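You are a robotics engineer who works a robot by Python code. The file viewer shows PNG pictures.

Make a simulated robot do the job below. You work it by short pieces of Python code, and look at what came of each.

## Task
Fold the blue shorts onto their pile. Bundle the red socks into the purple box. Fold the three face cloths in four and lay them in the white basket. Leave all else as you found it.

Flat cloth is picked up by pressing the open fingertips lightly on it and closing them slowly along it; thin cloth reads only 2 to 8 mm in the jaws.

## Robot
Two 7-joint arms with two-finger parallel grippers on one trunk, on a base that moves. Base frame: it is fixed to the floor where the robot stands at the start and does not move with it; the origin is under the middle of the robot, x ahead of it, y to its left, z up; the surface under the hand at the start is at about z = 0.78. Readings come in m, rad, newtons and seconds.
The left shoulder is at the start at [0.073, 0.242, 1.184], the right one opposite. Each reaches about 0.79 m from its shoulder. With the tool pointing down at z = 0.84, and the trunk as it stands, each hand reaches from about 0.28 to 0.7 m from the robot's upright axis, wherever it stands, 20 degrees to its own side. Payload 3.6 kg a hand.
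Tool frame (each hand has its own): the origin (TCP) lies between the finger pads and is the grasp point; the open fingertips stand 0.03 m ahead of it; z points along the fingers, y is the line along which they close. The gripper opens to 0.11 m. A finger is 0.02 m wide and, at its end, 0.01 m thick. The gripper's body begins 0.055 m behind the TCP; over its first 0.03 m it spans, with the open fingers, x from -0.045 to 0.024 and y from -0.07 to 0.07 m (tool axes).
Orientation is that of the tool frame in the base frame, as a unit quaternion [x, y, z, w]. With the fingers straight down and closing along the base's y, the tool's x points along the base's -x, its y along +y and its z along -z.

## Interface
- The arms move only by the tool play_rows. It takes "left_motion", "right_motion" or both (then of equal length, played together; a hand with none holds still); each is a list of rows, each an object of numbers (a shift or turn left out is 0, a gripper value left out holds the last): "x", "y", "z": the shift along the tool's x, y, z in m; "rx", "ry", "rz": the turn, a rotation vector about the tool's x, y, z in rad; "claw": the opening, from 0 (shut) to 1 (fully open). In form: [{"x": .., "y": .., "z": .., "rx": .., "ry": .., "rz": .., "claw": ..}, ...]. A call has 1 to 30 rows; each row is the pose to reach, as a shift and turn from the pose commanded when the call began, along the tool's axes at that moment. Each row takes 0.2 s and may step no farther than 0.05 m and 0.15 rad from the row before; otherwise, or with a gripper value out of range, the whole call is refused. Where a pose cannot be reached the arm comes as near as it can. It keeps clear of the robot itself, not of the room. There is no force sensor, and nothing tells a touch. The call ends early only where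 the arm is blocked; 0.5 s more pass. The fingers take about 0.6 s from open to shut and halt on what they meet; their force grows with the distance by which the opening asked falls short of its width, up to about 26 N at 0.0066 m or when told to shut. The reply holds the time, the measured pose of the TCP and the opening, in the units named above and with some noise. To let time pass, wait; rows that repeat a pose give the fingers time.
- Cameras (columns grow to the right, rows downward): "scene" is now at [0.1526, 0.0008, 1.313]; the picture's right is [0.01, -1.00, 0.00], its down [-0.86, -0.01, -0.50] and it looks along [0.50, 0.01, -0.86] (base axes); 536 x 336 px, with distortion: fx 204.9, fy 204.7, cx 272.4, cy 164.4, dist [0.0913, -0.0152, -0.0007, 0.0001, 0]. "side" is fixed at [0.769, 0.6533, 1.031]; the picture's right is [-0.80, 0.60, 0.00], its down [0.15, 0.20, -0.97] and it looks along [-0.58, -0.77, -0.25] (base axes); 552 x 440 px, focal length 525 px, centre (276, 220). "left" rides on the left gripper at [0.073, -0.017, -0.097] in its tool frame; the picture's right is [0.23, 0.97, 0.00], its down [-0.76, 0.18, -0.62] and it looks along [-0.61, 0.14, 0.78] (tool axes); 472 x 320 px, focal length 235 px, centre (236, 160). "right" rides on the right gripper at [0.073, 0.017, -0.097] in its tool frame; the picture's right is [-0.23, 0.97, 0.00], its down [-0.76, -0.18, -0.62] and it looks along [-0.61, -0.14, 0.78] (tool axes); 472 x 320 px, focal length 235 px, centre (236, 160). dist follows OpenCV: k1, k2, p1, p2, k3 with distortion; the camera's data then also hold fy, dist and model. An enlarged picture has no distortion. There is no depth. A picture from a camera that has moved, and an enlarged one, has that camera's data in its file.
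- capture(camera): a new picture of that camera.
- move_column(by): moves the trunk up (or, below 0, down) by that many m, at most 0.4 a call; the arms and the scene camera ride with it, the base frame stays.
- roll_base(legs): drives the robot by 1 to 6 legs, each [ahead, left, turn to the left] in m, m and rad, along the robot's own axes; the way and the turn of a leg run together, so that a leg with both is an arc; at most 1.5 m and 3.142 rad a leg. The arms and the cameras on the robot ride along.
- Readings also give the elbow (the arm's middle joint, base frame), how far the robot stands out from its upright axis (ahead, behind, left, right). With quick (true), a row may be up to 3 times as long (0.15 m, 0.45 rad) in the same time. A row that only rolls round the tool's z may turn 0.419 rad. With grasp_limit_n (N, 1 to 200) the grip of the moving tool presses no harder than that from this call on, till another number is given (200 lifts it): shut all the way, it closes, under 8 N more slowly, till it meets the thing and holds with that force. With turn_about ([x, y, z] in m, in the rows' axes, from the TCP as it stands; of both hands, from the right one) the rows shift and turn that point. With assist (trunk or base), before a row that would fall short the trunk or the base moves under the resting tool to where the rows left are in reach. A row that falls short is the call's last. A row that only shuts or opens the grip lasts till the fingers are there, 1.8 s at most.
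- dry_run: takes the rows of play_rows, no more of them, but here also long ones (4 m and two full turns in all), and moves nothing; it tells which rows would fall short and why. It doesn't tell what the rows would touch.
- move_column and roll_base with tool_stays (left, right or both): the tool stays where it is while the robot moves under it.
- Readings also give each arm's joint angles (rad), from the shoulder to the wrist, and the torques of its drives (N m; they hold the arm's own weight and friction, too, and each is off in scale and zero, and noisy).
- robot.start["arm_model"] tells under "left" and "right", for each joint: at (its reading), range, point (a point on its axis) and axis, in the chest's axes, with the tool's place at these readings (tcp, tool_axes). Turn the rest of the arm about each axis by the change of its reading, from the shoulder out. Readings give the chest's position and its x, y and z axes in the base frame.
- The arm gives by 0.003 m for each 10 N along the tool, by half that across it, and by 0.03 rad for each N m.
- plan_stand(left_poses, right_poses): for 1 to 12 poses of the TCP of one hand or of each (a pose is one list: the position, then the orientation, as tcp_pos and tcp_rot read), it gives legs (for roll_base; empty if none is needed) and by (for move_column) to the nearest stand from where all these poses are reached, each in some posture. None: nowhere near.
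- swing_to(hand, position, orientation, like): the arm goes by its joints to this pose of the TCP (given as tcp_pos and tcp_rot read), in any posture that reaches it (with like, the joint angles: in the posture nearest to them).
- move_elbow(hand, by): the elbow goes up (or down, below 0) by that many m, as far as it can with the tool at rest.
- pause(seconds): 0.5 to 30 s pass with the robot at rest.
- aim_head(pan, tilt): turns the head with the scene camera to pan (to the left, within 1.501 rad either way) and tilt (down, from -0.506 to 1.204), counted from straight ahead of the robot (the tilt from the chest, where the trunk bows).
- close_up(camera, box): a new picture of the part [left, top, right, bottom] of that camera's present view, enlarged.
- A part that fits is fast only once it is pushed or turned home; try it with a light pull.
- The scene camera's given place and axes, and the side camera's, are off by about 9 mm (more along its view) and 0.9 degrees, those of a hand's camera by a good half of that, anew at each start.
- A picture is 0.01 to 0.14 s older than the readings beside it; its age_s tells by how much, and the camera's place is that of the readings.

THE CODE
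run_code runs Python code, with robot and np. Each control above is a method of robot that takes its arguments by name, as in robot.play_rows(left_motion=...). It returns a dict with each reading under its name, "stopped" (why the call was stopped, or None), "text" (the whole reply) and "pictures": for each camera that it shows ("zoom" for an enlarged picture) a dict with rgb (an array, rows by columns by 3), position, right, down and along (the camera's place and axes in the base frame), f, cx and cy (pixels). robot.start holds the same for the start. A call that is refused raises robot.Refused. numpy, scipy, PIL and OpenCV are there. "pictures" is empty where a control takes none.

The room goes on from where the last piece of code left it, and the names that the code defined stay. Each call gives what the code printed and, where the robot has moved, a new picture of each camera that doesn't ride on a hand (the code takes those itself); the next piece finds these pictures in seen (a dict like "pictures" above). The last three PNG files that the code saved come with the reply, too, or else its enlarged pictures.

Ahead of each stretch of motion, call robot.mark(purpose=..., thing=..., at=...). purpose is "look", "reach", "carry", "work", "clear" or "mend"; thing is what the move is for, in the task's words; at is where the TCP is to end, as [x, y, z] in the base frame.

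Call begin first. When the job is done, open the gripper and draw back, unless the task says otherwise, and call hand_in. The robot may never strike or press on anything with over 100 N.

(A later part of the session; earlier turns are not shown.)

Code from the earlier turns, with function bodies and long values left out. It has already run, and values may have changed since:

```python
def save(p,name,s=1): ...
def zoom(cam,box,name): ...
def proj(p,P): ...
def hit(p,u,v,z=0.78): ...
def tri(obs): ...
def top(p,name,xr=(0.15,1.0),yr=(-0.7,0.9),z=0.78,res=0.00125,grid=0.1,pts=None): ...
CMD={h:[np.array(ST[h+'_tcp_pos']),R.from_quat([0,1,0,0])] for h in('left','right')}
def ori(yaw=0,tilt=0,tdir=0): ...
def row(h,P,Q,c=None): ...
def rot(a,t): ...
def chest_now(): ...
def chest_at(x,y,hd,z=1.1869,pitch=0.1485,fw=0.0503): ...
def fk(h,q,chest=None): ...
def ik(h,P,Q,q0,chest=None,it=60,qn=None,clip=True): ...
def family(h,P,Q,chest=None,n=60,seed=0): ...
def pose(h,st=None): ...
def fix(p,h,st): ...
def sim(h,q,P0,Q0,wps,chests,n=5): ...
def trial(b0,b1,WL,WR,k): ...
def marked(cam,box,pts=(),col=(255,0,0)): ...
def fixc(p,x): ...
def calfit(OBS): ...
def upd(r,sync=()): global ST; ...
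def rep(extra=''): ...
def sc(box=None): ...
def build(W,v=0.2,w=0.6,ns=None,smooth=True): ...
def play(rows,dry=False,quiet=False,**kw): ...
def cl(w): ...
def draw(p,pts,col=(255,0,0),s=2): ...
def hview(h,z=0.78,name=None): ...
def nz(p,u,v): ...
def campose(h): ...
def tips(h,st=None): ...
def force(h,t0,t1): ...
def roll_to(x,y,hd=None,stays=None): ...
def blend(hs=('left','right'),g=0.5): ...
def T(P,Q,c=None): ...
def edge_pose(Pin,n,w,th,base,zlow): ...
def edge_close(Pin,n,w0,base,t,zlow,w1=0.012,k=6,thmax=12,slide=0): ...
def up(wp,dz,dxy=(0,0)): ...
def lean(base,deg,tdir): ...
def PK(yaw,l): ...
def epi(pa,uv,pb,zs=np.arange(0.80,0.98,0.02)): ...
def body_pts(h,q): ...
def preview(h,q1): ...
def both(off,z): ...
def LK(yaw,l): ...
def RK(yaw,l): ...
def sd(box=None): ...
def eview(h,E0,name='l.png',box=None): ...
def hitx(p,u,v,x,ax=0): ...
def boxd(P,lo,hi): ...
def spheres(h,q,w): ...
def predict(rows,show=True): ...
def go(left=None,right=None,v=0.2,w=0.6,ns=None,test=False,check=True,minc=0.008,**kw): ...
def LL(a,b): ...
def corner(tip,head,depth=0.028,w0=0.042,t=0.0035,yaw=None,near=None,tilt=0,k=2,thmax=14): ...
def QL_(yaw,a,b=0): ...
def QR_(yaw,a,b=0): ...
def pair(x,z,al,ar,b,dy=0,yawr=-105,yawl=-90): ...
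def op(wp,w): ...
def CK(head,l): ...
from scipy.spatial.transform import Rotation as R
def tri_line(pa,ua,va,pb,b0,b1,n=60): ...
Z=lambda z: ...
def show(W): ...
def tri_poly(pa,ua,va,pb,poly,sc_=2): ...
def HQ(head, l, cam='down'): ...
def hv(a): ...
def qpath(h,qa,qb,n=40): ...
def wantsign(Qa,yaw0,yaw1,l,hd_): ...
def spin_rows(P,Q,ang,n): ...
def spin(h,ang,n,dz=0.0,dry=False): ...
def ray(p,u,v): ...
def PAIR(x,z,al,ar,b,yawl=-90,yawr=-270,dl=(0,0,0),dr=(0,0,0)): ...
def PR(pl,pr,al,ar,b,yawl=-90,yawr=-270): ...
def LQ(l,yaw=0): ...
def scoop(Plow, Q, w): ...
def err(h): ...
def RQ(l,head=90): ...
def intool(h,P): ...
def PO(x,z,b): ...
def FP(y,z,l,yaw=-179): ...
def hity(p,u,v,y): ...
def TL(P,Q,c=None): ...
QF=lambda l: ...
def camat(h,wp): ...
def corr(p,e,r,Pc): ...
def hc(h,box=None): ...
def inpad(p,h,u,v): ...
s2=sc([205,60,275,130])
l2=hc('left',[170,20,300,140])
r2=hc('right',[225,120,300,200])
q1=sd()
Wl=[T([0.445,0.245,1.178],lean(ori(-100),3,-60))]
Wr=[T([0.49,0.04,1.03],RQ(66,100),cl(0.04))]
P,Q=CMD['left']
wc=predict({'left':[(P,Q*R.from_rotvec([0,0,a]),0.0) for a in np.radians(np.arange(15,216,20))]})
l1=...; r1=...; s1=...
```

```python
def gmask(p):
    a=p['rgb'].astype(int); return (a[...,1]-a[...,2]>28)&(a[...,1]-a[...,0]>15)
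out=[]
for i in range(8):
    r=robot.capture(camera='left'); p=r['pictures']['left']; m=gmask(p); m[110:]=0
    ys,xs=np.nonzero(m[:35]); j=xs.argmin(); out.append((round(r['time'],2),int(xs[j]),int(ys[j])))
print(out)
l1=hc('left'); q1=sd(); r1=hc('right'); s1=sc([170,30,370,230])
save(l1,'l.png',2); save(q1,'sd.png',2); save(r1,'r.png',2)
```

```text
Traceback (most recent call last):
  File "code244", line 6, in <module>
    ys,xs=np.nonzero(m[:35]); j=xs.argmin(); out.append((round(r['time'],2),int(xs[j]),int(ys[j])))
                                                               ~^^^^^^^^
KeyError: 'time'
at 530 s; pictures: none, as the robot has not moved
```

```python
out=[]
for i in range(8):
    p=robot.capture(camera='left')['pictures']['left']; m=gmask(p)
    ys,xs=np.nonzero(m[:30]); j=xs.argmin(); out.append((int(xs[j]),int(ys[j])))
print(out)
l1=hc('left'); q1=sd(); r1=hc('right'); s1=sc([170,30,370,230])
save(l1,'l.png',2); save(q1,'sd.png',2); save(r1,'r.png',2)
```

```text
[(207, 4), (207, 5), (207, 4), (207, 5), (207, 5), (207, 4), (207, 5), (207, 5)]
at 530 s; pictures: l.png, sd.png, r.png
```

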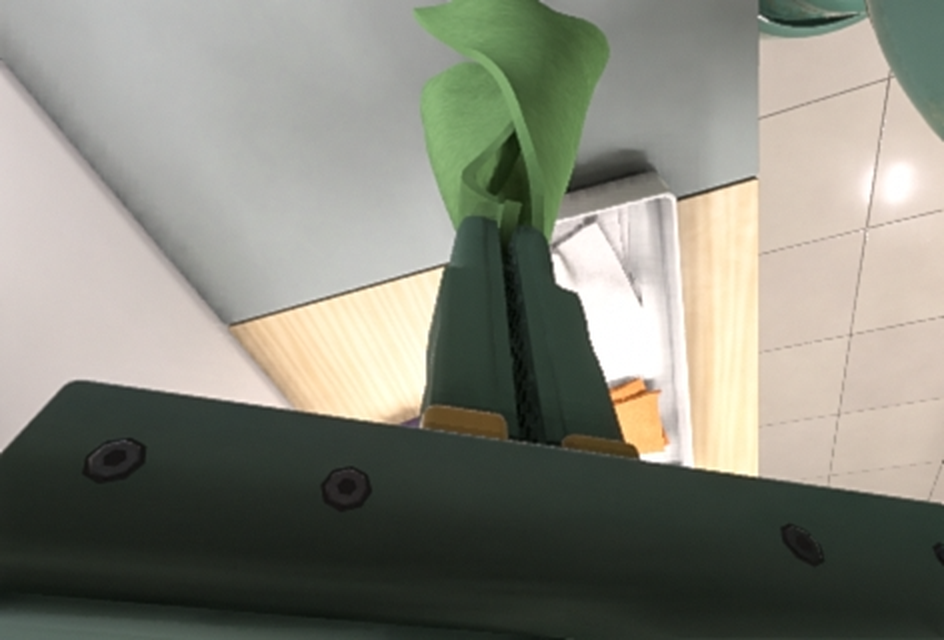

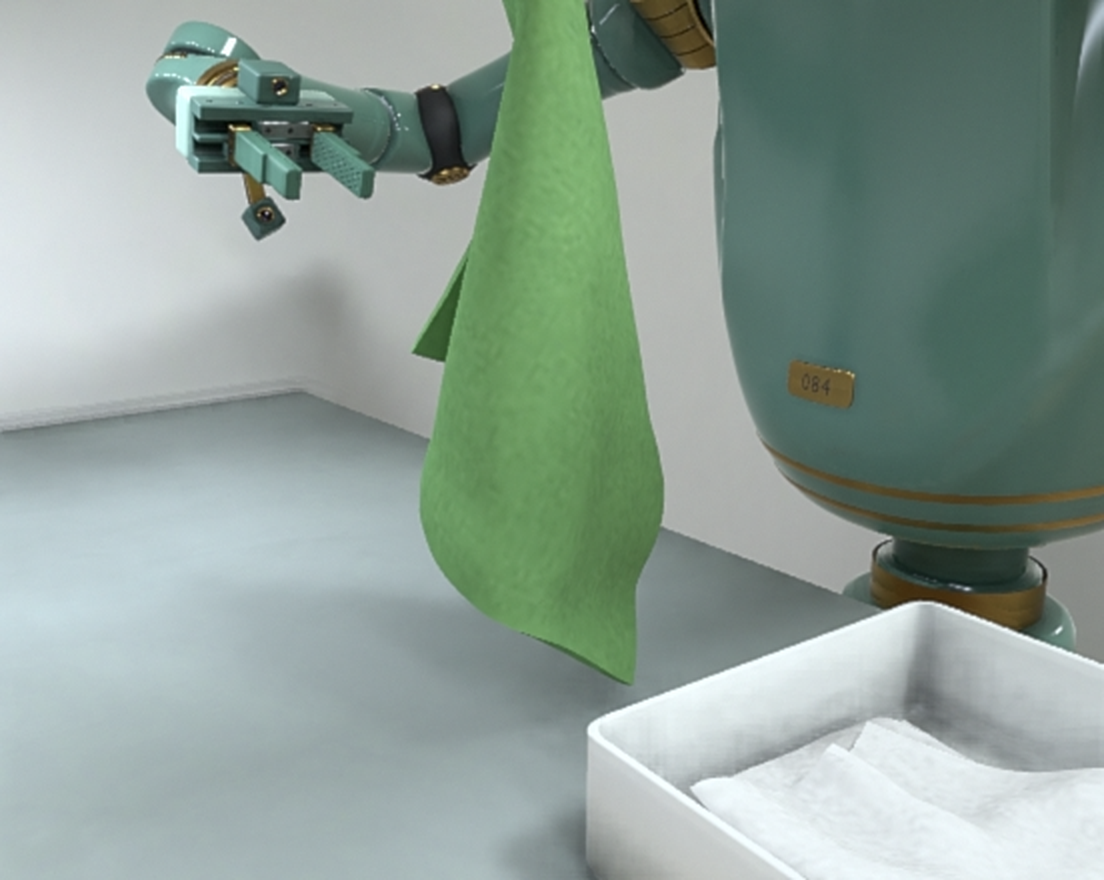

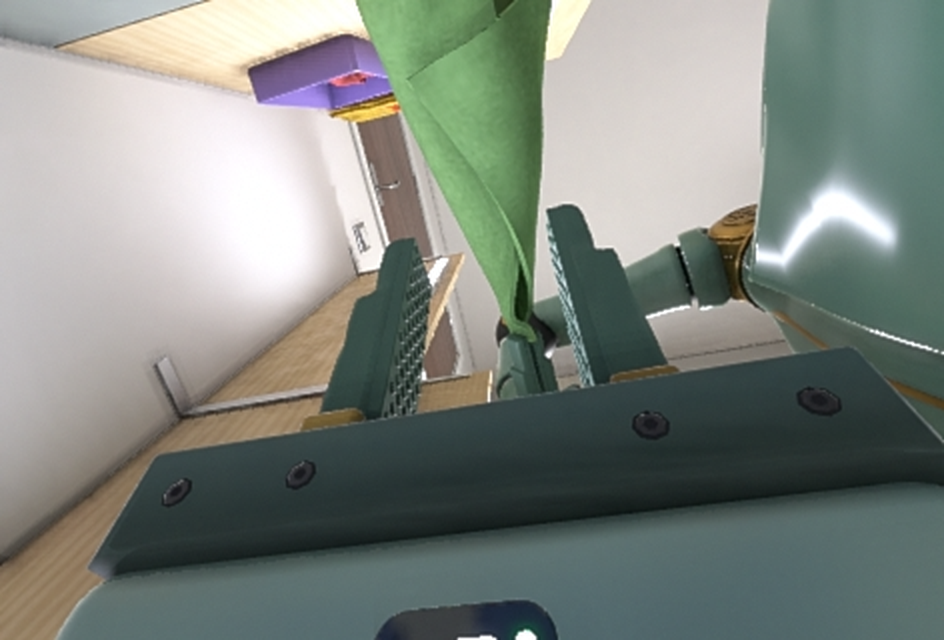

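```python
Ca=tri([(l1,415/2,9/2),(q1,413/2,351/2),(r1,408/2,78/2)]); print(Ca)
print(tri([(l1,415/2,9/2),(r1,408/2,78/2)]))
polyL=[(415,9),(425,30),(450,48),(478,55),(505,85),(520,130),(532,200)]
for u,v in [(420,97),(440,130),(465,160),(490,195),(505,235)]: print('e1',tri_poly(r1,u,v,l1,polyL))
for u,v in [(430,66),(450,54),(480,32)]: print('low',tri_poly(r1,u,v,l1,[(415,9),(440,5),(470,0),(500,-3)]))
top(l1,'t.png',xr=(0.40,0.58),yr=(0.14,0.32),z=0.945,res=0.0003,grid=0.02)
rz=hc('right',[170,0,290,90]); save(rz,'r.png',2)
```

```text
(array([0.507, 0.185, 0.943]), [0.002624989964043073, 0.0018347768910390802, 0.0008792515447783149])
(array([0.507, 0.185, 0.943]), [0.0016986485222975497, 0.0016986485222974317])
e1 (array([0.503, 0.199, 0.953]), 4.7369875269679814e-05, (np.float64(431.25), np.float64(34.5)))
e1 (array([0.496, 0.202, 0.975]), 9.548775067495613e-05, (np.float64(440.625), np.float64(41.25)))
e1 (array([0.484, 0.207, 0.997]), 0.00011656938948131134, (np.float64(460.5), np.float64(50.625)))
e1 (array([0.472, 0.212, 1.024]), 7.509397348675152e-05, (np.float64(483.625), np.float64(61.25)))
e1 (array([0.467, 0.211, 1.054]), 3.4377990842435626e-05, (np.float64(490.375), np.float64(68.75)))
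low (array([0.491, 0.188, 0.939]), 0.0001727686563427927, (np.float64(447.5), np.float64(3.75)))
low (array([0.478, 0.191, 0.935]), 0.00015394049863643908, (np.float64(471.25), np.float64(-0.125)))
low (array([0.46 , 0.196, 0.927]), 0.002096005775109047, (np.float64(500.0), np.float64(-3.0)))
at 530 s; pictures: t.png, r.png
```

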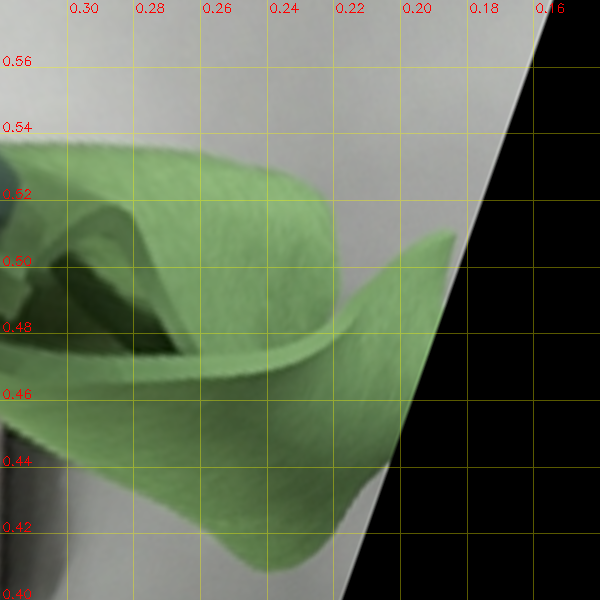

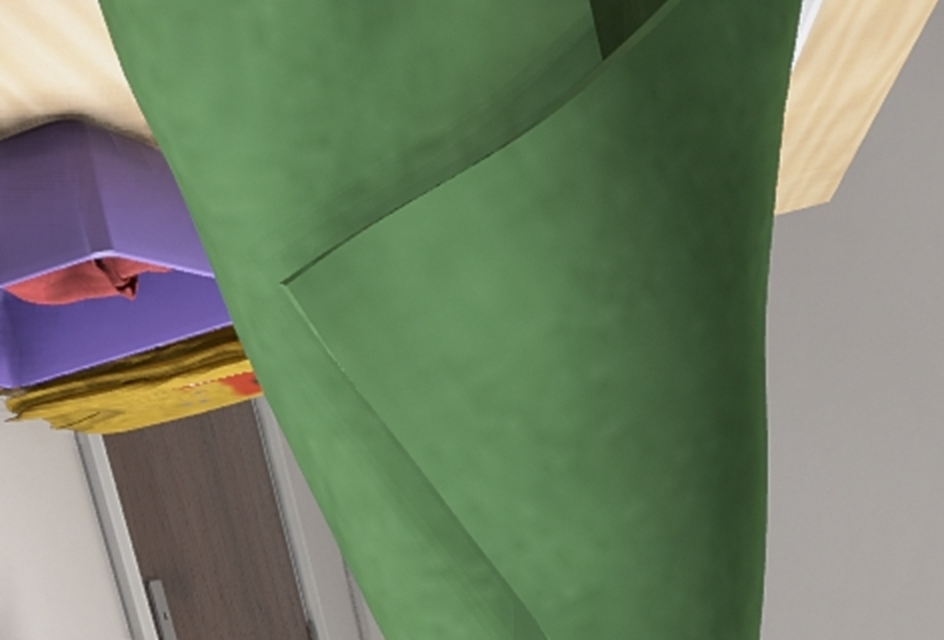

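```python
P,Q=CMD['left']
tipL=P+Q.apply([0,0,0.03]); print(tipL)
QL1=R.from_euler('z',-12,degrees=True)*Q; QL2=R.from_euler('z',-21,degrees=True)*Q
Wl=[T([0.452,0.245,1.149],QL1),T([0.437,0.245,1.146],QL2),T([0.435,0.245,1.134],QL2)]
Wr=[T([0.49,0.055,1.0],RQ(72,103),cl(0.036)),T([0.503,0.09,0.965],RQ(75,117),cl(0.034)),T([0.497,0.12,0.94],RQ(77,127),cl(0.034))]
go(left=Wl,right=Wr,v=0.1,w=0.4,test=True)
```

```text
[0.47  0.245 1.15 ]
pred l [ 1.848  0.348 -1.111  2.008  2.832 -2.494 -2.805] elb [0.482 0.514 1.234] err 0.000 marg 0.00
pred r [ 1.022  0.31  -0.763  1.014  2.862 -2.523 -0.624] elb [ 0.344 -0.114  1.004] err 0.075 marg 0.00
clear {}
dry 10 rows: right hand would fall short: row 7, 8, 9, 10 (row 7: joint 5 at its end (1 is at the shoulder); short by 0.012 m and 0.052 rad; another posture of the arm reaches the last pose; with assist the robot looks for a place from which the rows are in reach)
at 530 s; pictures: scene, side
```

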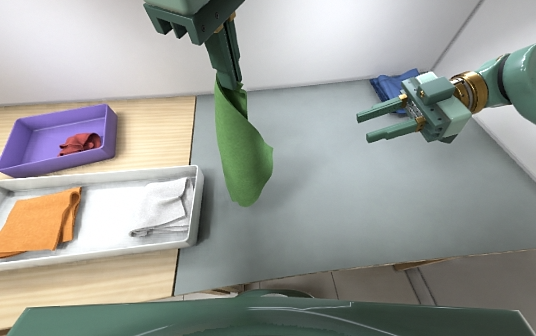

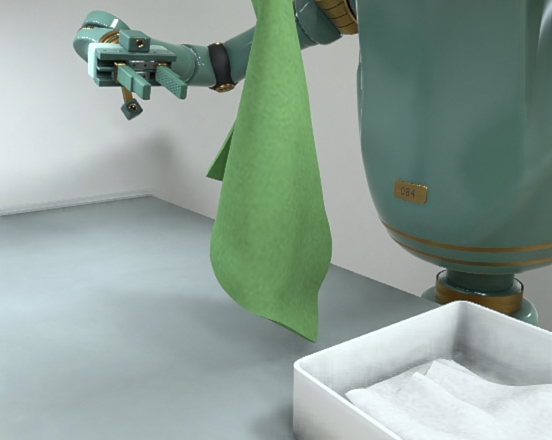

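```python
def dr(**W):
    rows=build(W,0.15,0.5,None); 
    r=robot.dry_run(**{h+'_motion':relrows(h,rows[h]) for h in rows}) if 'relrows' in globals() else None
    return r
import io,contextlib
for x,y in [(0.45,0.177),(0.48,0.177),(0.48,0.21)]:
  for hd,l in [(115,72),(120,68),(125,62),(125,66),(130,58)]:
    d=hv(hd)
    W=[T([0.49,0.055,1.0],RQ(min(l,68),100)),T(np.array([x,y,0.935])-0.045*d,RQ(l,hd)),T(np.array([x,y,0.932])+0.018*d,RQ(l,hd))]
    f=io.StringIO()
    with contextlib.redirect_stdout(f): ok=go(right=W,test=True)
    print(x,y,hd,l,ok,f.getvalue().split('\n')[0][:70], f.getvalue().split('\n')[2][:110])
```

```text
0.45 0.177 115 72 True pred r [ 0.909  0.521 -0.986  1.609  2.592 -1.61  -0.905] elb [ 0.297  dry 7 rows: every row is in reach
0.45 0.177 120 68 True pred r [ 0.976  0.49  -1.025  1.578  2.609 -1.708 -0.865] elb [ 0.313  dry 7 rows: every row is in reach
0.45 0.177 125 62 True pred r [ 1.051  0.461 -1.07   1.569  2.598 -1.795 -0.813] elb [ 0.33   dry 8 rows: every row is in reach
0.45 0.177 125 66 True pred r [ 1.027  0.453 -1.058  1.528  2.654 -1.809 -0.851] elb [ 0.326  dry 8 rows: every row is in reach
0.45 0.177 130 58 True pred r [ 1.109  0.427 -1.109  1.546  2.613 -1.88  -0.791] elb [ 0.343  dry 10 rows: every row is in reach
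0.48 0.177 115 72 True pred r [ 0.969  0.458 -0.993  1.461  2.639 -1.68  -0.922] elb [ 0.316  dry 7 rows: every row is in reach
0.48 0.177 120 68 True pred r [ 1.034  0.426 -1.032  1.424  2.657 -1.779 -0.887] elb [ 0.331  dry 7 rows: every row is in reach
0.48 0.177 125 62 True pred r [ 1.104  0.397 -1.077  1.413  2.645 -1.864 -0.842] elb [ 0.346  dry 8 rows: every row is in reach
0.48 0.177 125 66 True pred r [ 1.081  0.387 -1.063  1.368  2.702 -1.885 -0.873] elb [ 0.344  dry 8 rows: every row is in reach
0.48 0.177 130 58 True pred r [ 1.159  0.364 -1.115  1.386  2.66  -1.949 -0.825] elb [ 0.358  dry 10 rows: every row is in reach
0.48 0.21 115 72 True pred r [ 0.974  0.388 -1.012  1.452  2.576 -1.622 -0.912] elb [ 0.325  dry 8 rows: every row is in reach
0.48 0.21 120 68 True pred r [ 1.039  0.355 -1.05   1.409  2.599 -1.722 -0.879] elb [ 0.34   dry 8 rows: every row is in reach
0.48 0.21 125 62 True pred r [ 1.109  0.323 -1.092  1.391  2.591 -1.812 -0.834] elb [ 0.355  dry 8 rows: every row is in reach
0.48 0.21 125 66 True pred r [ 1.088  0.316 -1.081  1.348  2.648 -1.827 -0.872] elb [ 0.352  dry 8 rows: every row is in reach
0.48 0.21 130 58 True pred r [ 1.164  0.287 -1.129  1.358  2.61  -1.9   -0.818] elb [ 0.367  dry 10 rows: every row is in reach
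at 530 s; pictures: scene, side
```

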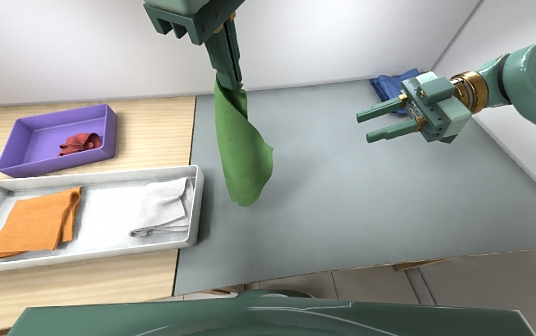

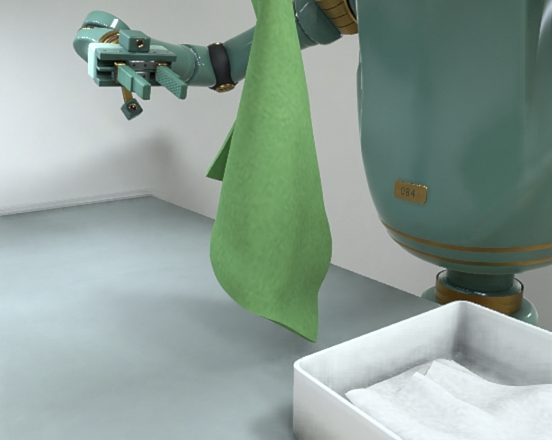

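```python
Wl=[T([0.455,0.25,1.149],QL1),T([0.442,0.255,1.146],QL2),T([0.44,0.255,1.132],QL2)]
Wr=[T([0.485,0.065,1.0],RQ(67,102),cl(0.036)),T([0.495,0.115,0.96],RQ(68,117),cl(0.034)),T([0.49,0.14,0.937],RQ(69,126),cl(0.034))]
robot.mark(purpose='reach',thing='green face cloth',at=[0.465,0.17,0.94])
go(left=Wl,right=Wr,v=0.1,w=0.4)
l1=hc('left'); q1=sd(); r1=hc('right'); s1=sc([170,30,370,230])
save(l1,'l.png',2); save(s1,'z.png',2); save(r1,'r.png',2)
```

```text
clear {}
dry 9 rows: every row is in reach
l tcp [0.4394, 0.255, 1.157] err mm [ 0.7 -1.6 -4.9] rot [ 0.    -0.003  0.001] w 0.0028 elb [0.482 0.522 1.225]
   q [ 1.82  0.37 -1.1   2.03  2.83 -2.52 -2.8 ] tq [15.49, 0.81, 7.2, -1.44, -0.14, -0.11, -0.16]
r tcp [0.5059, 0.1204, 0.9488] err mm [-0.6  3.1  1. ] rot [0.004 0.001 0.001] w 0.0344 elb [ 0.343 -0.14   1.018]
   q [ 1.08  0.4  -0.97  1.22  2.87 -2.14 -0.83] tq [17.43, 0.68, 5.0, 4.55, 0.83, 0.57, -0.21]
t 532.8 base [0.0693, 0.2426, -0.136] chest [0.1242, 0.2366, 1.1851] stopped None
at 533 s; pictures: scene, side, l.png, z.png, r.png
```

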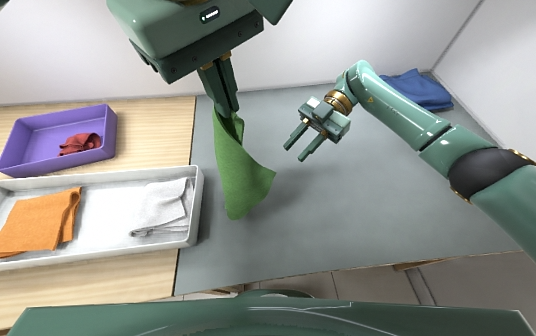

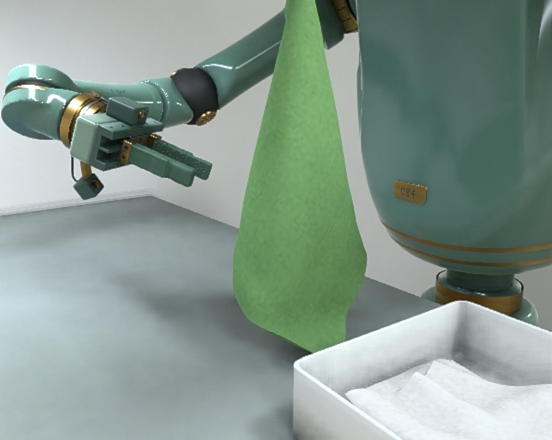

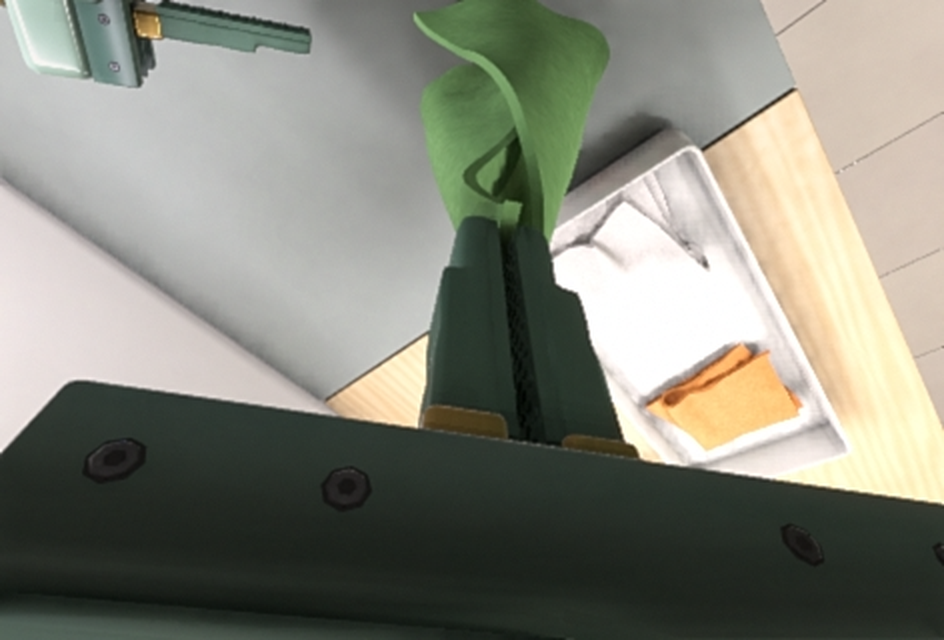

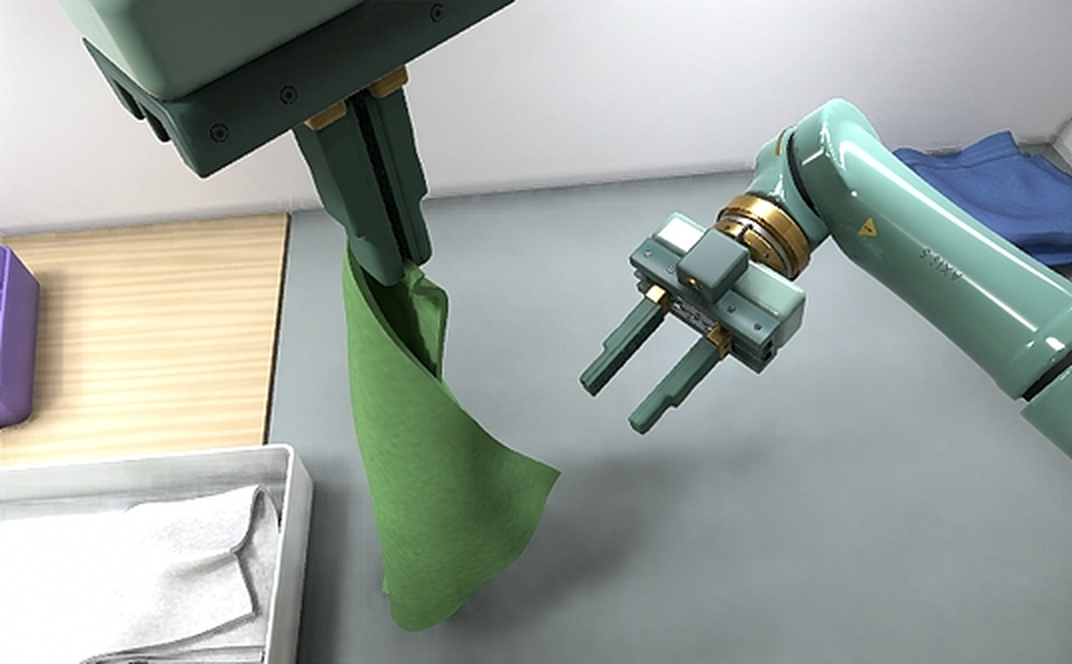

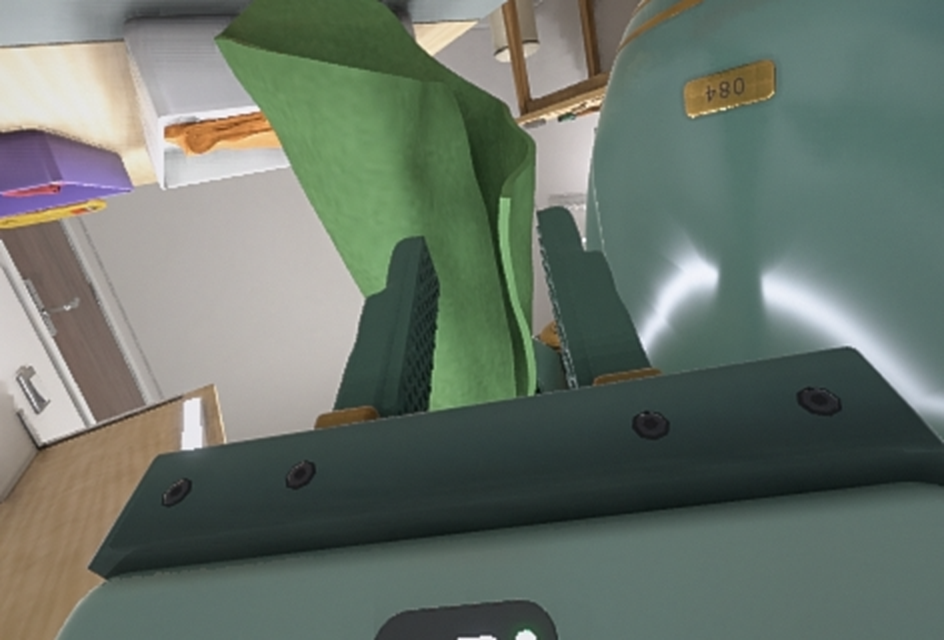

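```python
l1=hc('left',[190,0,290,68]); r1=hc('right',[210,70,300,160]); s1=sc([235,140,300,200])
save(l1,'l.png',2); save(s1,'z.png',1.5); save(r1,'r.png',2)
```

```text
at 536 s; pictures: l.png, z.png, r.png
```

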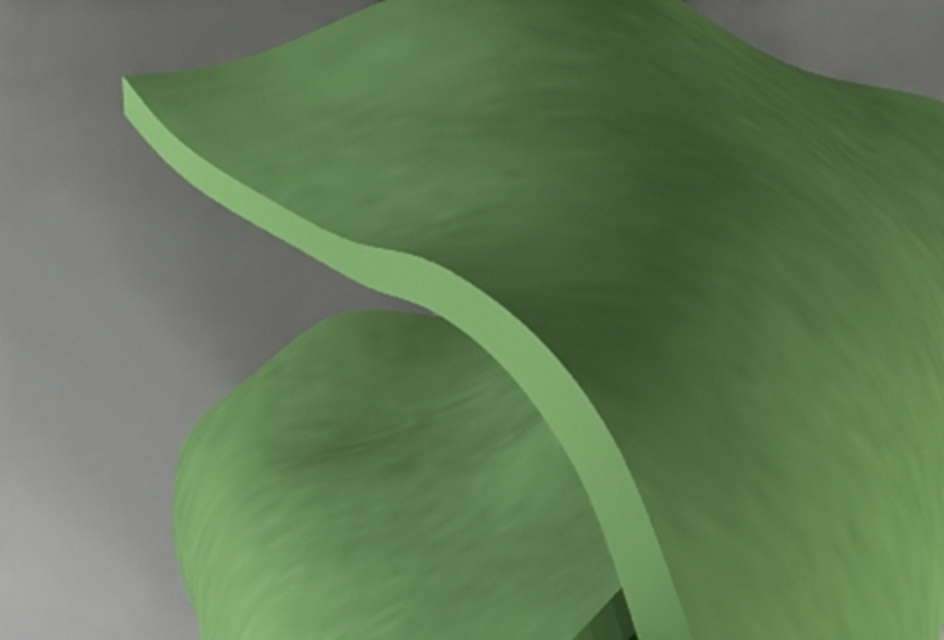

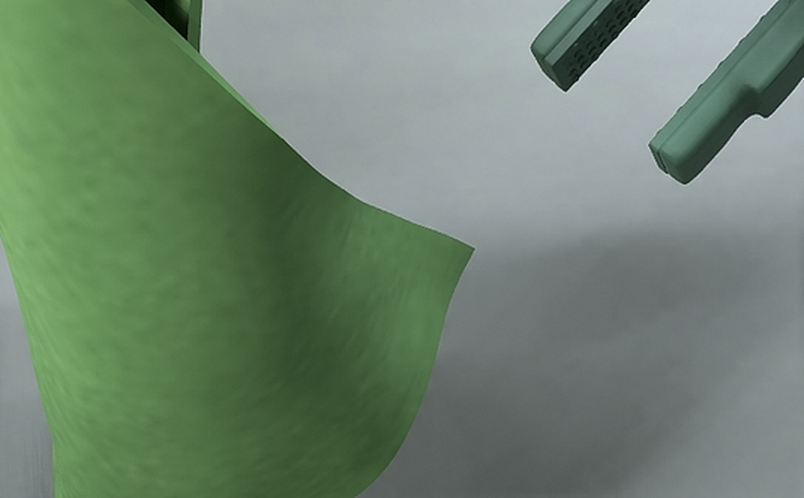

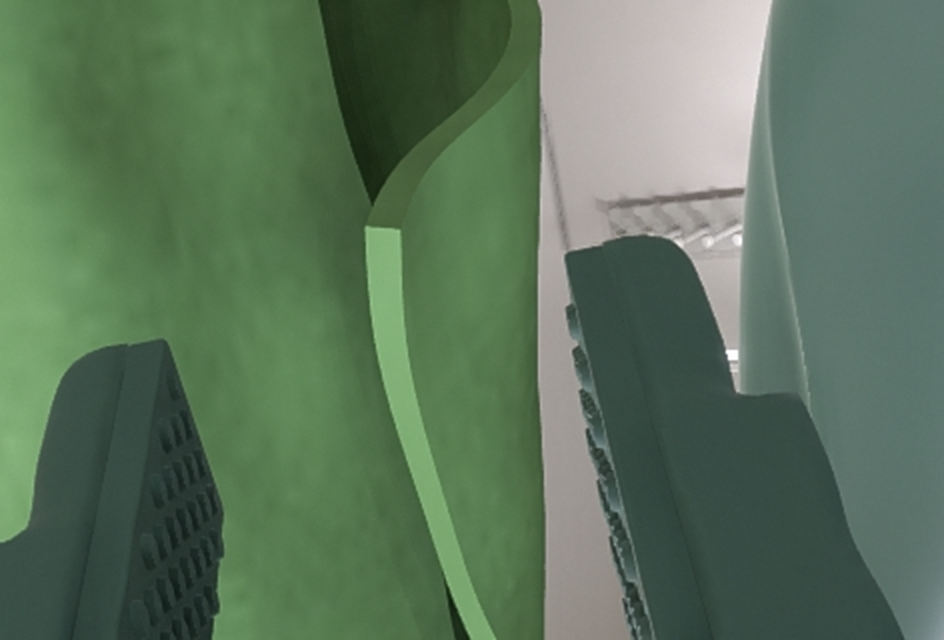

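```python
Ca,e=tri([(l1,124/2,95/2),(r1,383/2,227/2),(s1,474/1.5,249/1.5)]); print(Ca,e,intool('right',Ca))
Ca2,e=tri([(l1,124/2,95/2),(r1,383/2,227/2)]); print(Ca2,e,intool('right',Ca2))
Ca3,e=tri([(s1,474/1.5,249/1.5),(r1,400/2,228/2)]); print(Ca3,e,intool('right',Ca3))
for u,v in [(400,360),(440,510),(480,630)]:
    X=tri_poly(r1,u,v,l1,[(124,95),(180,160),(260,215),(370,270),(450,300),(530,380)]); print('e1',X[0],X[1],intool('right',X[0]))
for u,v in [(430,150),(490,90),(523,30)]:
    X=tri_poly(r1,u,v,s1,[(632,332),(595,410),(575,500),(540,600),(480,660)]); print('low',X[0],X[1],intool('right',X[0]))
```

```text
[0.46  0.184 0.926] [0.002252946614465305, 0.0008931860809990504, 0.0014531626281304925] [-0.006 -0.     0.081]
[0.46  0.185 0.926] [0.001522926998693348, 0.0015229269986935109] [-0.007 -0.001  0.082]
[0.458 0.183 0.927] [0.0004503090961690974, 0.0004503090961692445] [-0.007  0.002  0.081]
e1 [0.458 0.187 0.943] 4.119243073460213e-05 [-0.023 -0.001  0.079]
e1 [0.454 0.193 0.964] 1.4305503791148741e-05 [-0.046 -0.     0.078]
e1 [0.45  0.195 0.983] 2.583830543175479e-05 [-0.065  0.001  0.075]
low [0.444 0.193 0.919] 3.629309490170168e-05 [-0.006  0.007  0.099]
low [0.429 0.199 0.913] 3.3371680508906824e-05 [-0.005  0.016  0.114]
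low [0.417 0.206 0.906] 7.562830175077535e-07 [-0.004  0.022  0.128]
at 536 s; pictures: none, as the robot has not moved
```

```python
Pr,Qr=pose('right'); Qc=CMD['right'][1]; er=Pr-CMD['right'][0]
tgt=lambda d:Pr+Qr.apply(d)
Wr=[(tgt([-0.018,0.001,0.035]),Qc,cl(0.03)),(tgt([-0.022,0.003,0.072]),Qc,cl(0.026)),(tgt([-0.022,0.003,0.072]),Qc,0.0)]
go(right=Wr,v=[0.1,0.09,0.05],ns=[2,2,3])
l1=hc('left'); r1=hc('right',[200,60,310,170]); s1=sc([225,130,310,210])
save(l1,'l.png',2); save(s1,'z.png',1.5); save(r1,'r.png',1.5)
```

```text
clear {}
dry 9 rows: every row is in reach
l tcp [0.4394, 0.255, 1.157] err mm [ 0.7 -1.6 -4.9] rot [ 0.    -0.003  0.001] w 0.0028 elb [0.482 0.522 1.225]
   q [ 1.82  0.37 -1.1   2.03  2.83 -2.52 -2.8 ] tq [14.93, 0.69, 7.37, -0.93, -0.11, -0.12, -0.17]
r tcp [0.4601, 0.181, 0.9451] err mm [0.9 1.6 1.3] rot [ 0.002 -0.003  0.001] w 0.0026 elb [ 0.326 -0.126  0.991]
   q [ 0.97  0.37 -0.95  1.46  2.66 -1.93 -0.79] tq [15.1, 0.18, 5.38, 4.34, 0.91, 0.43, -0.16]
t 544.1 base [0.0693, 0.2426, -0.136] chest [0.1242, 0.2367, 1.1851] stopped None
at 545 s; pictures: scene, side, l.png, z.png, r.png
```

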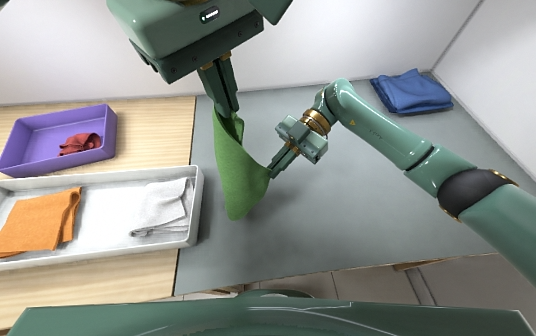

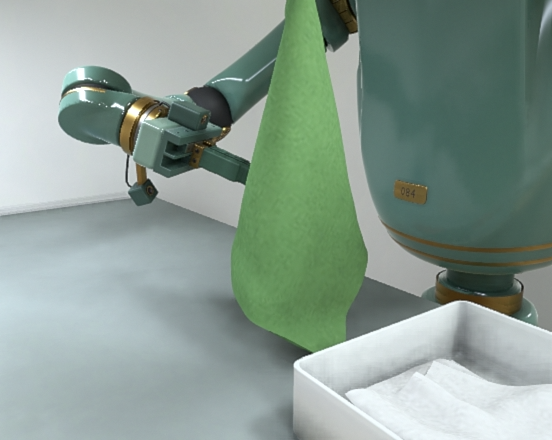

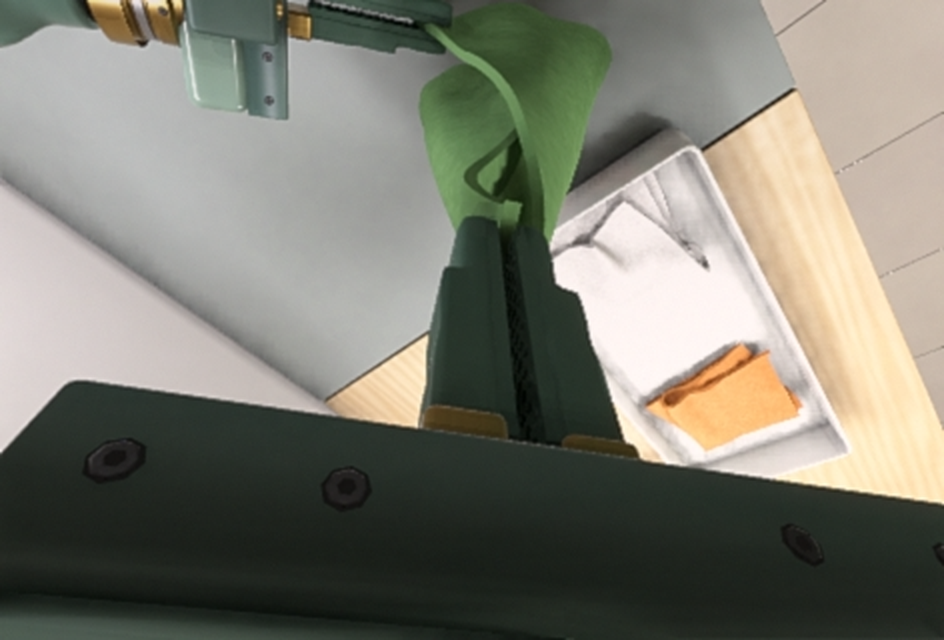

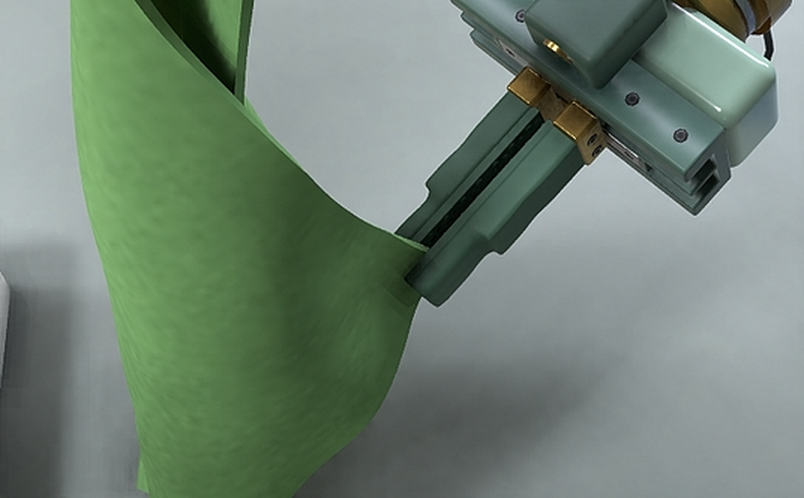

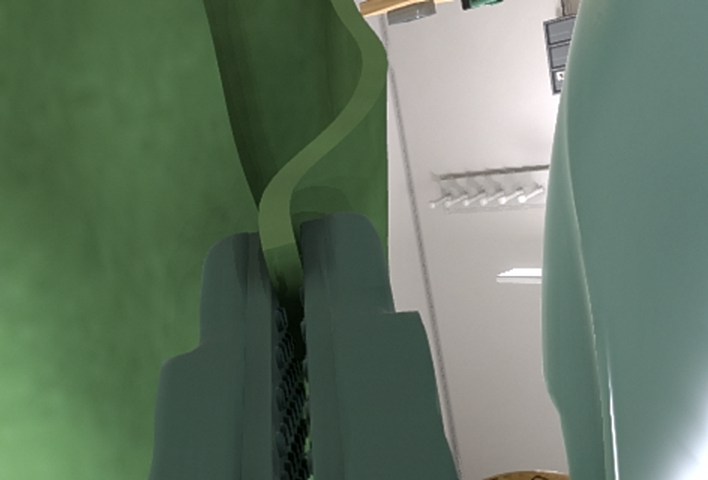

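```python
N=20
Wr=[T([0.45,0.165,0.945],RQ(62,116)),T([0.45,0.115,0.975],RQ(50,104)),T([0.45,0.07,1.02],RQ(33,95)),T([0.45,0.042,1.065],RQ(18,90))]
rr=build({'right':Wr},0.2,0.6,[5,5,5,5])['right']; N=len(rr)
P,Q=CMD['left']; s=np.linspace(0,1,N+1)[1:]; vel=np.minimum(np.minimum(s/0.2,(1+1/N-s)/0.25),1); th=np.cumsum(vel); th=-th/th[-1]*np.radians(234)
rows={'left':[(P,Q*R.from_rotvec([0,0,a]),0.0) for a in th],'right':rr}
print(N,np.abs(np.diff(th)).max())
wc=predict(rows)
if play(rows,dry=True) and min(v[0] for v in wc.values())>0.015:
    robot.mark(purpose='work',thing='green face cloth',at=rr[-1][0].tolist())
    play(rows)
    s1=sc([170,30,430,230]); save(s1,'z.png',2)
```

```text
20 0.24751942119192316
pred l [ 2.705  0.374 -2.053  2.021  2.77  -1.393  0.239] elb [0.364 0.539 1.425] err 0.000 marg 0.03
pred r [ 1.591  0.852 -1.093  2.09   2.511 -2.039  0.249] elb [ 0.304 -0.251  1.167] err 0.000 marg 0.23
clear {}
dry 20 rows: left hand would fall short: row 15, 16, 17, 18, 19, 20 (row 15: joint 5, 7 at its end (1 is at the shoulder); short by 0.003 m and 2.653 rad; another posture of the arm reaches the last pose; with assist the robot looks for a place from which the rows are in reach)
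at 545 s; pictures: scene, side
```

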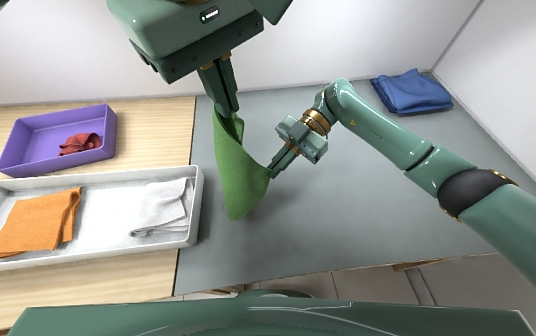

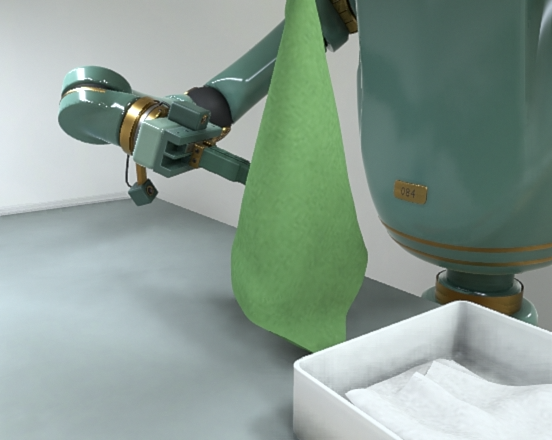

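```python
LM=[{'rz':float(a)} for a in th]; RM=[row('right',*x) for x in rr]
t=robot.dry_run(left_motion=LM,right_motion=RM)['text']; print(t)
if 'every row is in reach' in t and 'short' not in t:
    robot.mark(purpose='work',thing='green face cloth',at=rr[-1][0].tolist())
    r=robot.play_rows(left_motion=LM,right_motion=RM); upd(r)
    CMD['left'][1]=Q*R.from_rotvec([0,0,th[-1]]); CMD['right']=[rr[-1][0].copy(),rr[-1][1]]
    rep()
    s1=sc([170,30,430,230]); save(s1,'z.png',2)
```

```text
every row is in reach
l tcp [0.4399, 0.2536, 1.1574] err mm [ 1.2 -3.  -4.5] rot [ 0.005  0.    -0.001] w 0.0028 elb [0.388 0.544 1.401]
   q [ 2.59  0.41 -1.94  2.02  2.7  -1.49  0.36] tq [13.03, 1.63, 6.47, -3.51, -0.05, -0.05, -0.19]
r tcp [0.4502, 0.0344, 1.0929] err mm [ 0.2  1.7 -0.6] rot [-0.002 -0.001  0.004] w 0.0026 elb [ 0.306 -0.246  1.165]
   q [ 1.58  0.84 -1.09  2.09  2.51 -2.04  0.26] tq [13.08, 0.57, 6.56, -0.1, 0.08, 0.28, -0.22]
t 549.1 base [0.0693, 0.2426, -0.136] chest [0.1242, 0.2367, 1.185] stopped None
at 549 s; pictures: scene, side, z.png
```

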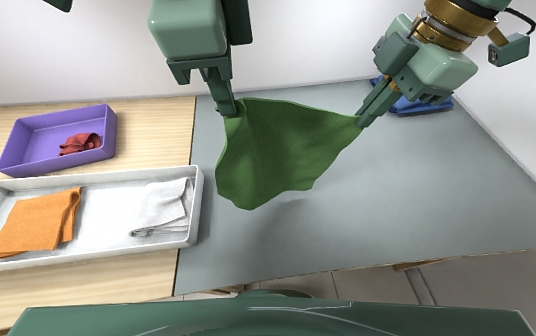

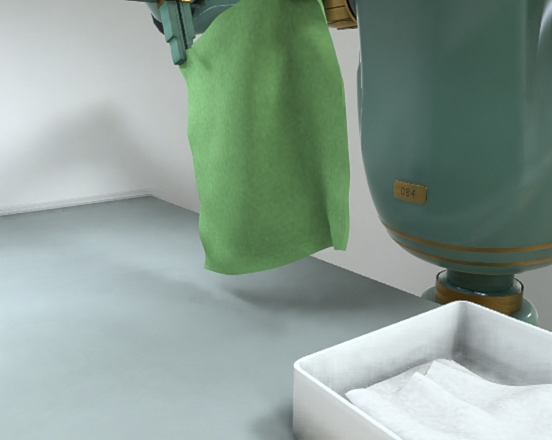

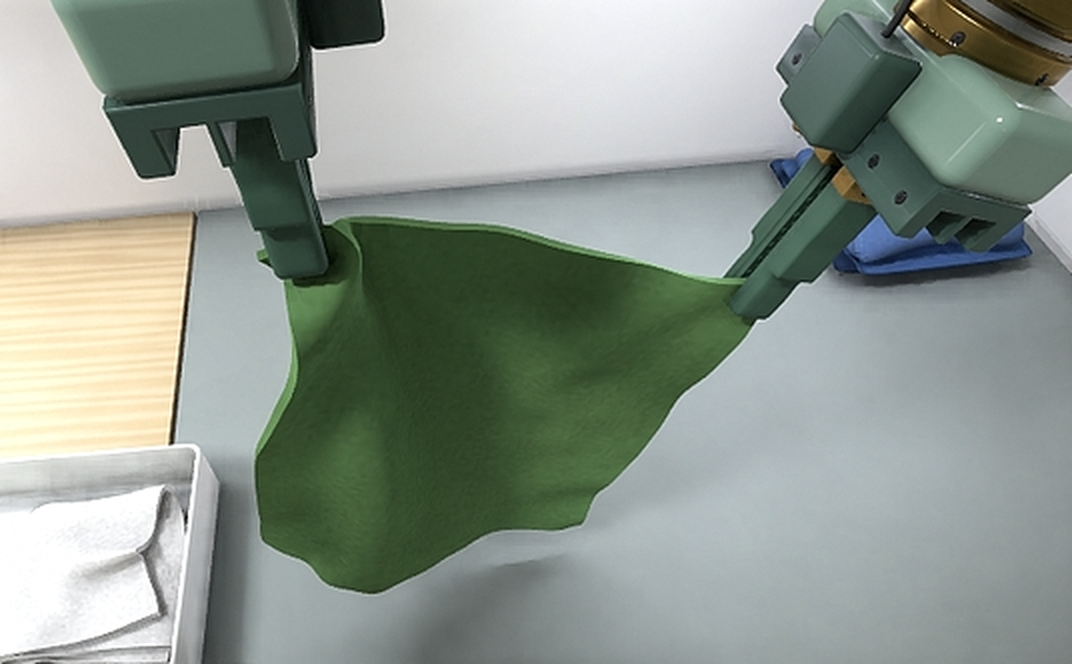

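```python
eL=np.array([0.001,-0.002,-0.0045])
def PR2(x,z,sep,al,ar,b,yc=0.143,dzl=0.0):
    l,r=PR(np.array([x,yc+sep/2,z+dzl])-eL,[x,yc-sep/2,z],al,ar,b); return l,r
l,r=PR2(0.435,1.075,0.238,-3,10,0)
go(left=[l],right=[r],v=0.08,w=0.4)
s1=sc([170,60,430,260]); save(s1,'z.png',2)
```

```text
clear {}
dry 4 rows: every row is in reach
l tcp [0.4347, 0.2582, 1.1022] err mm [ 0.7 -4.2 -7.3] rot [0.004 0.    0.   ] w 0.0028 elb [0.409 0.52  1.39 ]
   q [ 2.51  0.34 -2.    2.06  2.63 -1.46  0.41] tq [14.1, 2.13, 6.95, -3.43, -0.05, -0.13, -0.15]
r tcp [0.4349, 0.0197, 1.1037] err mm [-0.1  0.9 -0.8] rot [-0.002  0.    -0.001] w 0.0026 elb [ 0.303 -0.253  1.194]
   q [ 1.72  0.85 -1.19  2.14  2.6  -2.15  0.38] tq [13.67, 0.32, 5.51, -0.72, 0.18, 0.01, -0.19]
t 552.9 base [0.0693, 0.2426, -0.136] chest [0.1241, 0.2365, 1.1851] stopped None
at 553 s; pictures: scene, side, z.png
```

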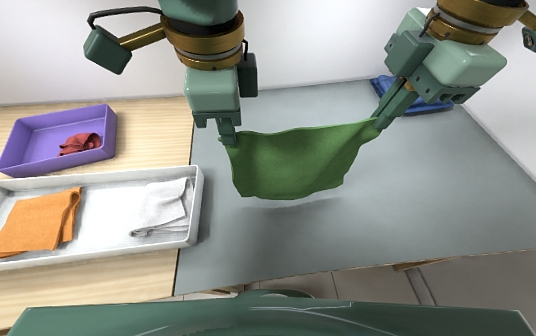

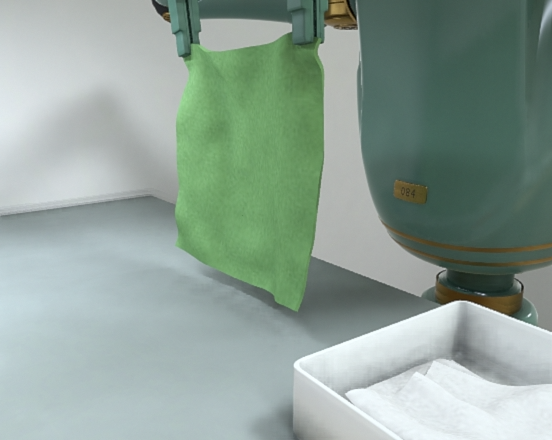

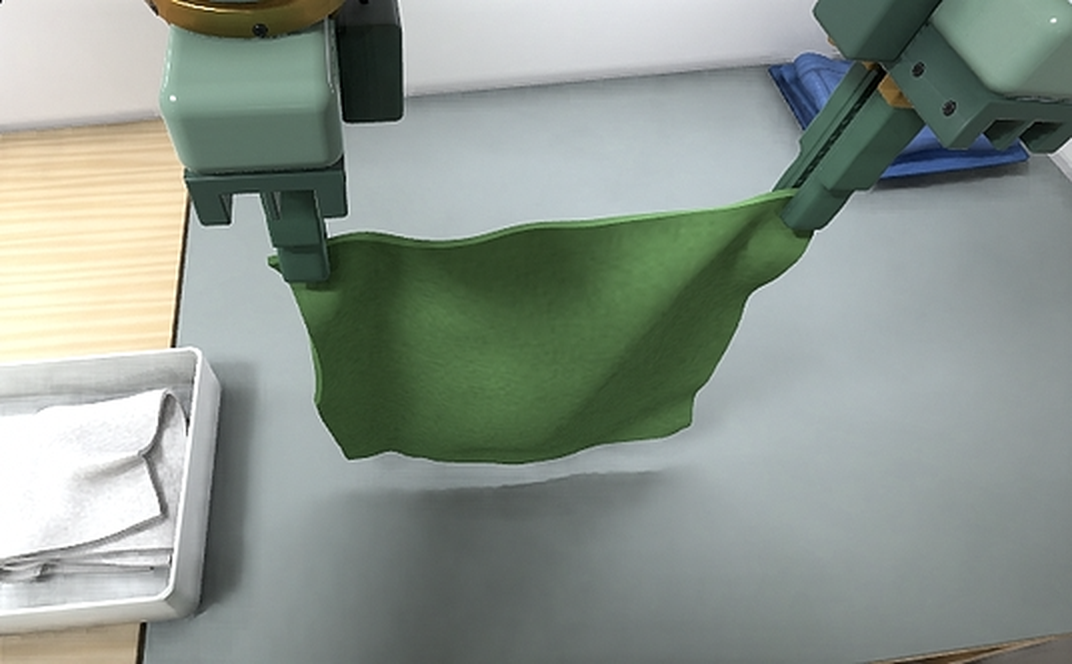

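```python
q1=sd(); s1=sc([170,60,430,260]); save(q1,'sd.png',2); save(s1,'z.png',2)
print(tri([(s1,348/2,459/2),(q1,297,312)]),tri([(s1,691/2,426/2),(q1,177,246)]))
eL=np.array([0.001,-0.0035,-0.0065])
path=[(0.405,1.06,0,8,0),(0.412,1.022,0,8,2),(0.455,0.987,0,8,6),(0.525,0.94,0,8,12),(0.58,0.902,0,8,16),(0.608,0.88,0,8,18)]
WW=[PR2(x,z,0.241,al,ar,b) for x,z,al,ar,b in path]
go(left=[w[0] for w in WW],right=[w[1] for w in WW],v=0.13,test=True)
```

```text
(array([0.455, 0.274, 0.81 ]), [0.000841587979791634, 0.0008415879797916668]) (array([ 0.447, -0.004,  0.81 ]), [0.0018640010194192079, 0.0018640010194192638])
pred l [ 2.037  0.28  -2.266  1.764  1.712 -1.092  0.391] elb [0.478 0.497 1.26 ] err 0.000 marg 0.26
pred r [ 1.12   0.596 -1.034  1.698  1.522 -1.754 -0.275] elb [ 0.32  -0.19   1.041] err 0.000 marg 0.21
clear {'shelf': (0.044, 'l', 'fore', 15)}
dry 16 rows: every row is in reach
at 555 s; pictures: scene, side, sd.png, z.png
```

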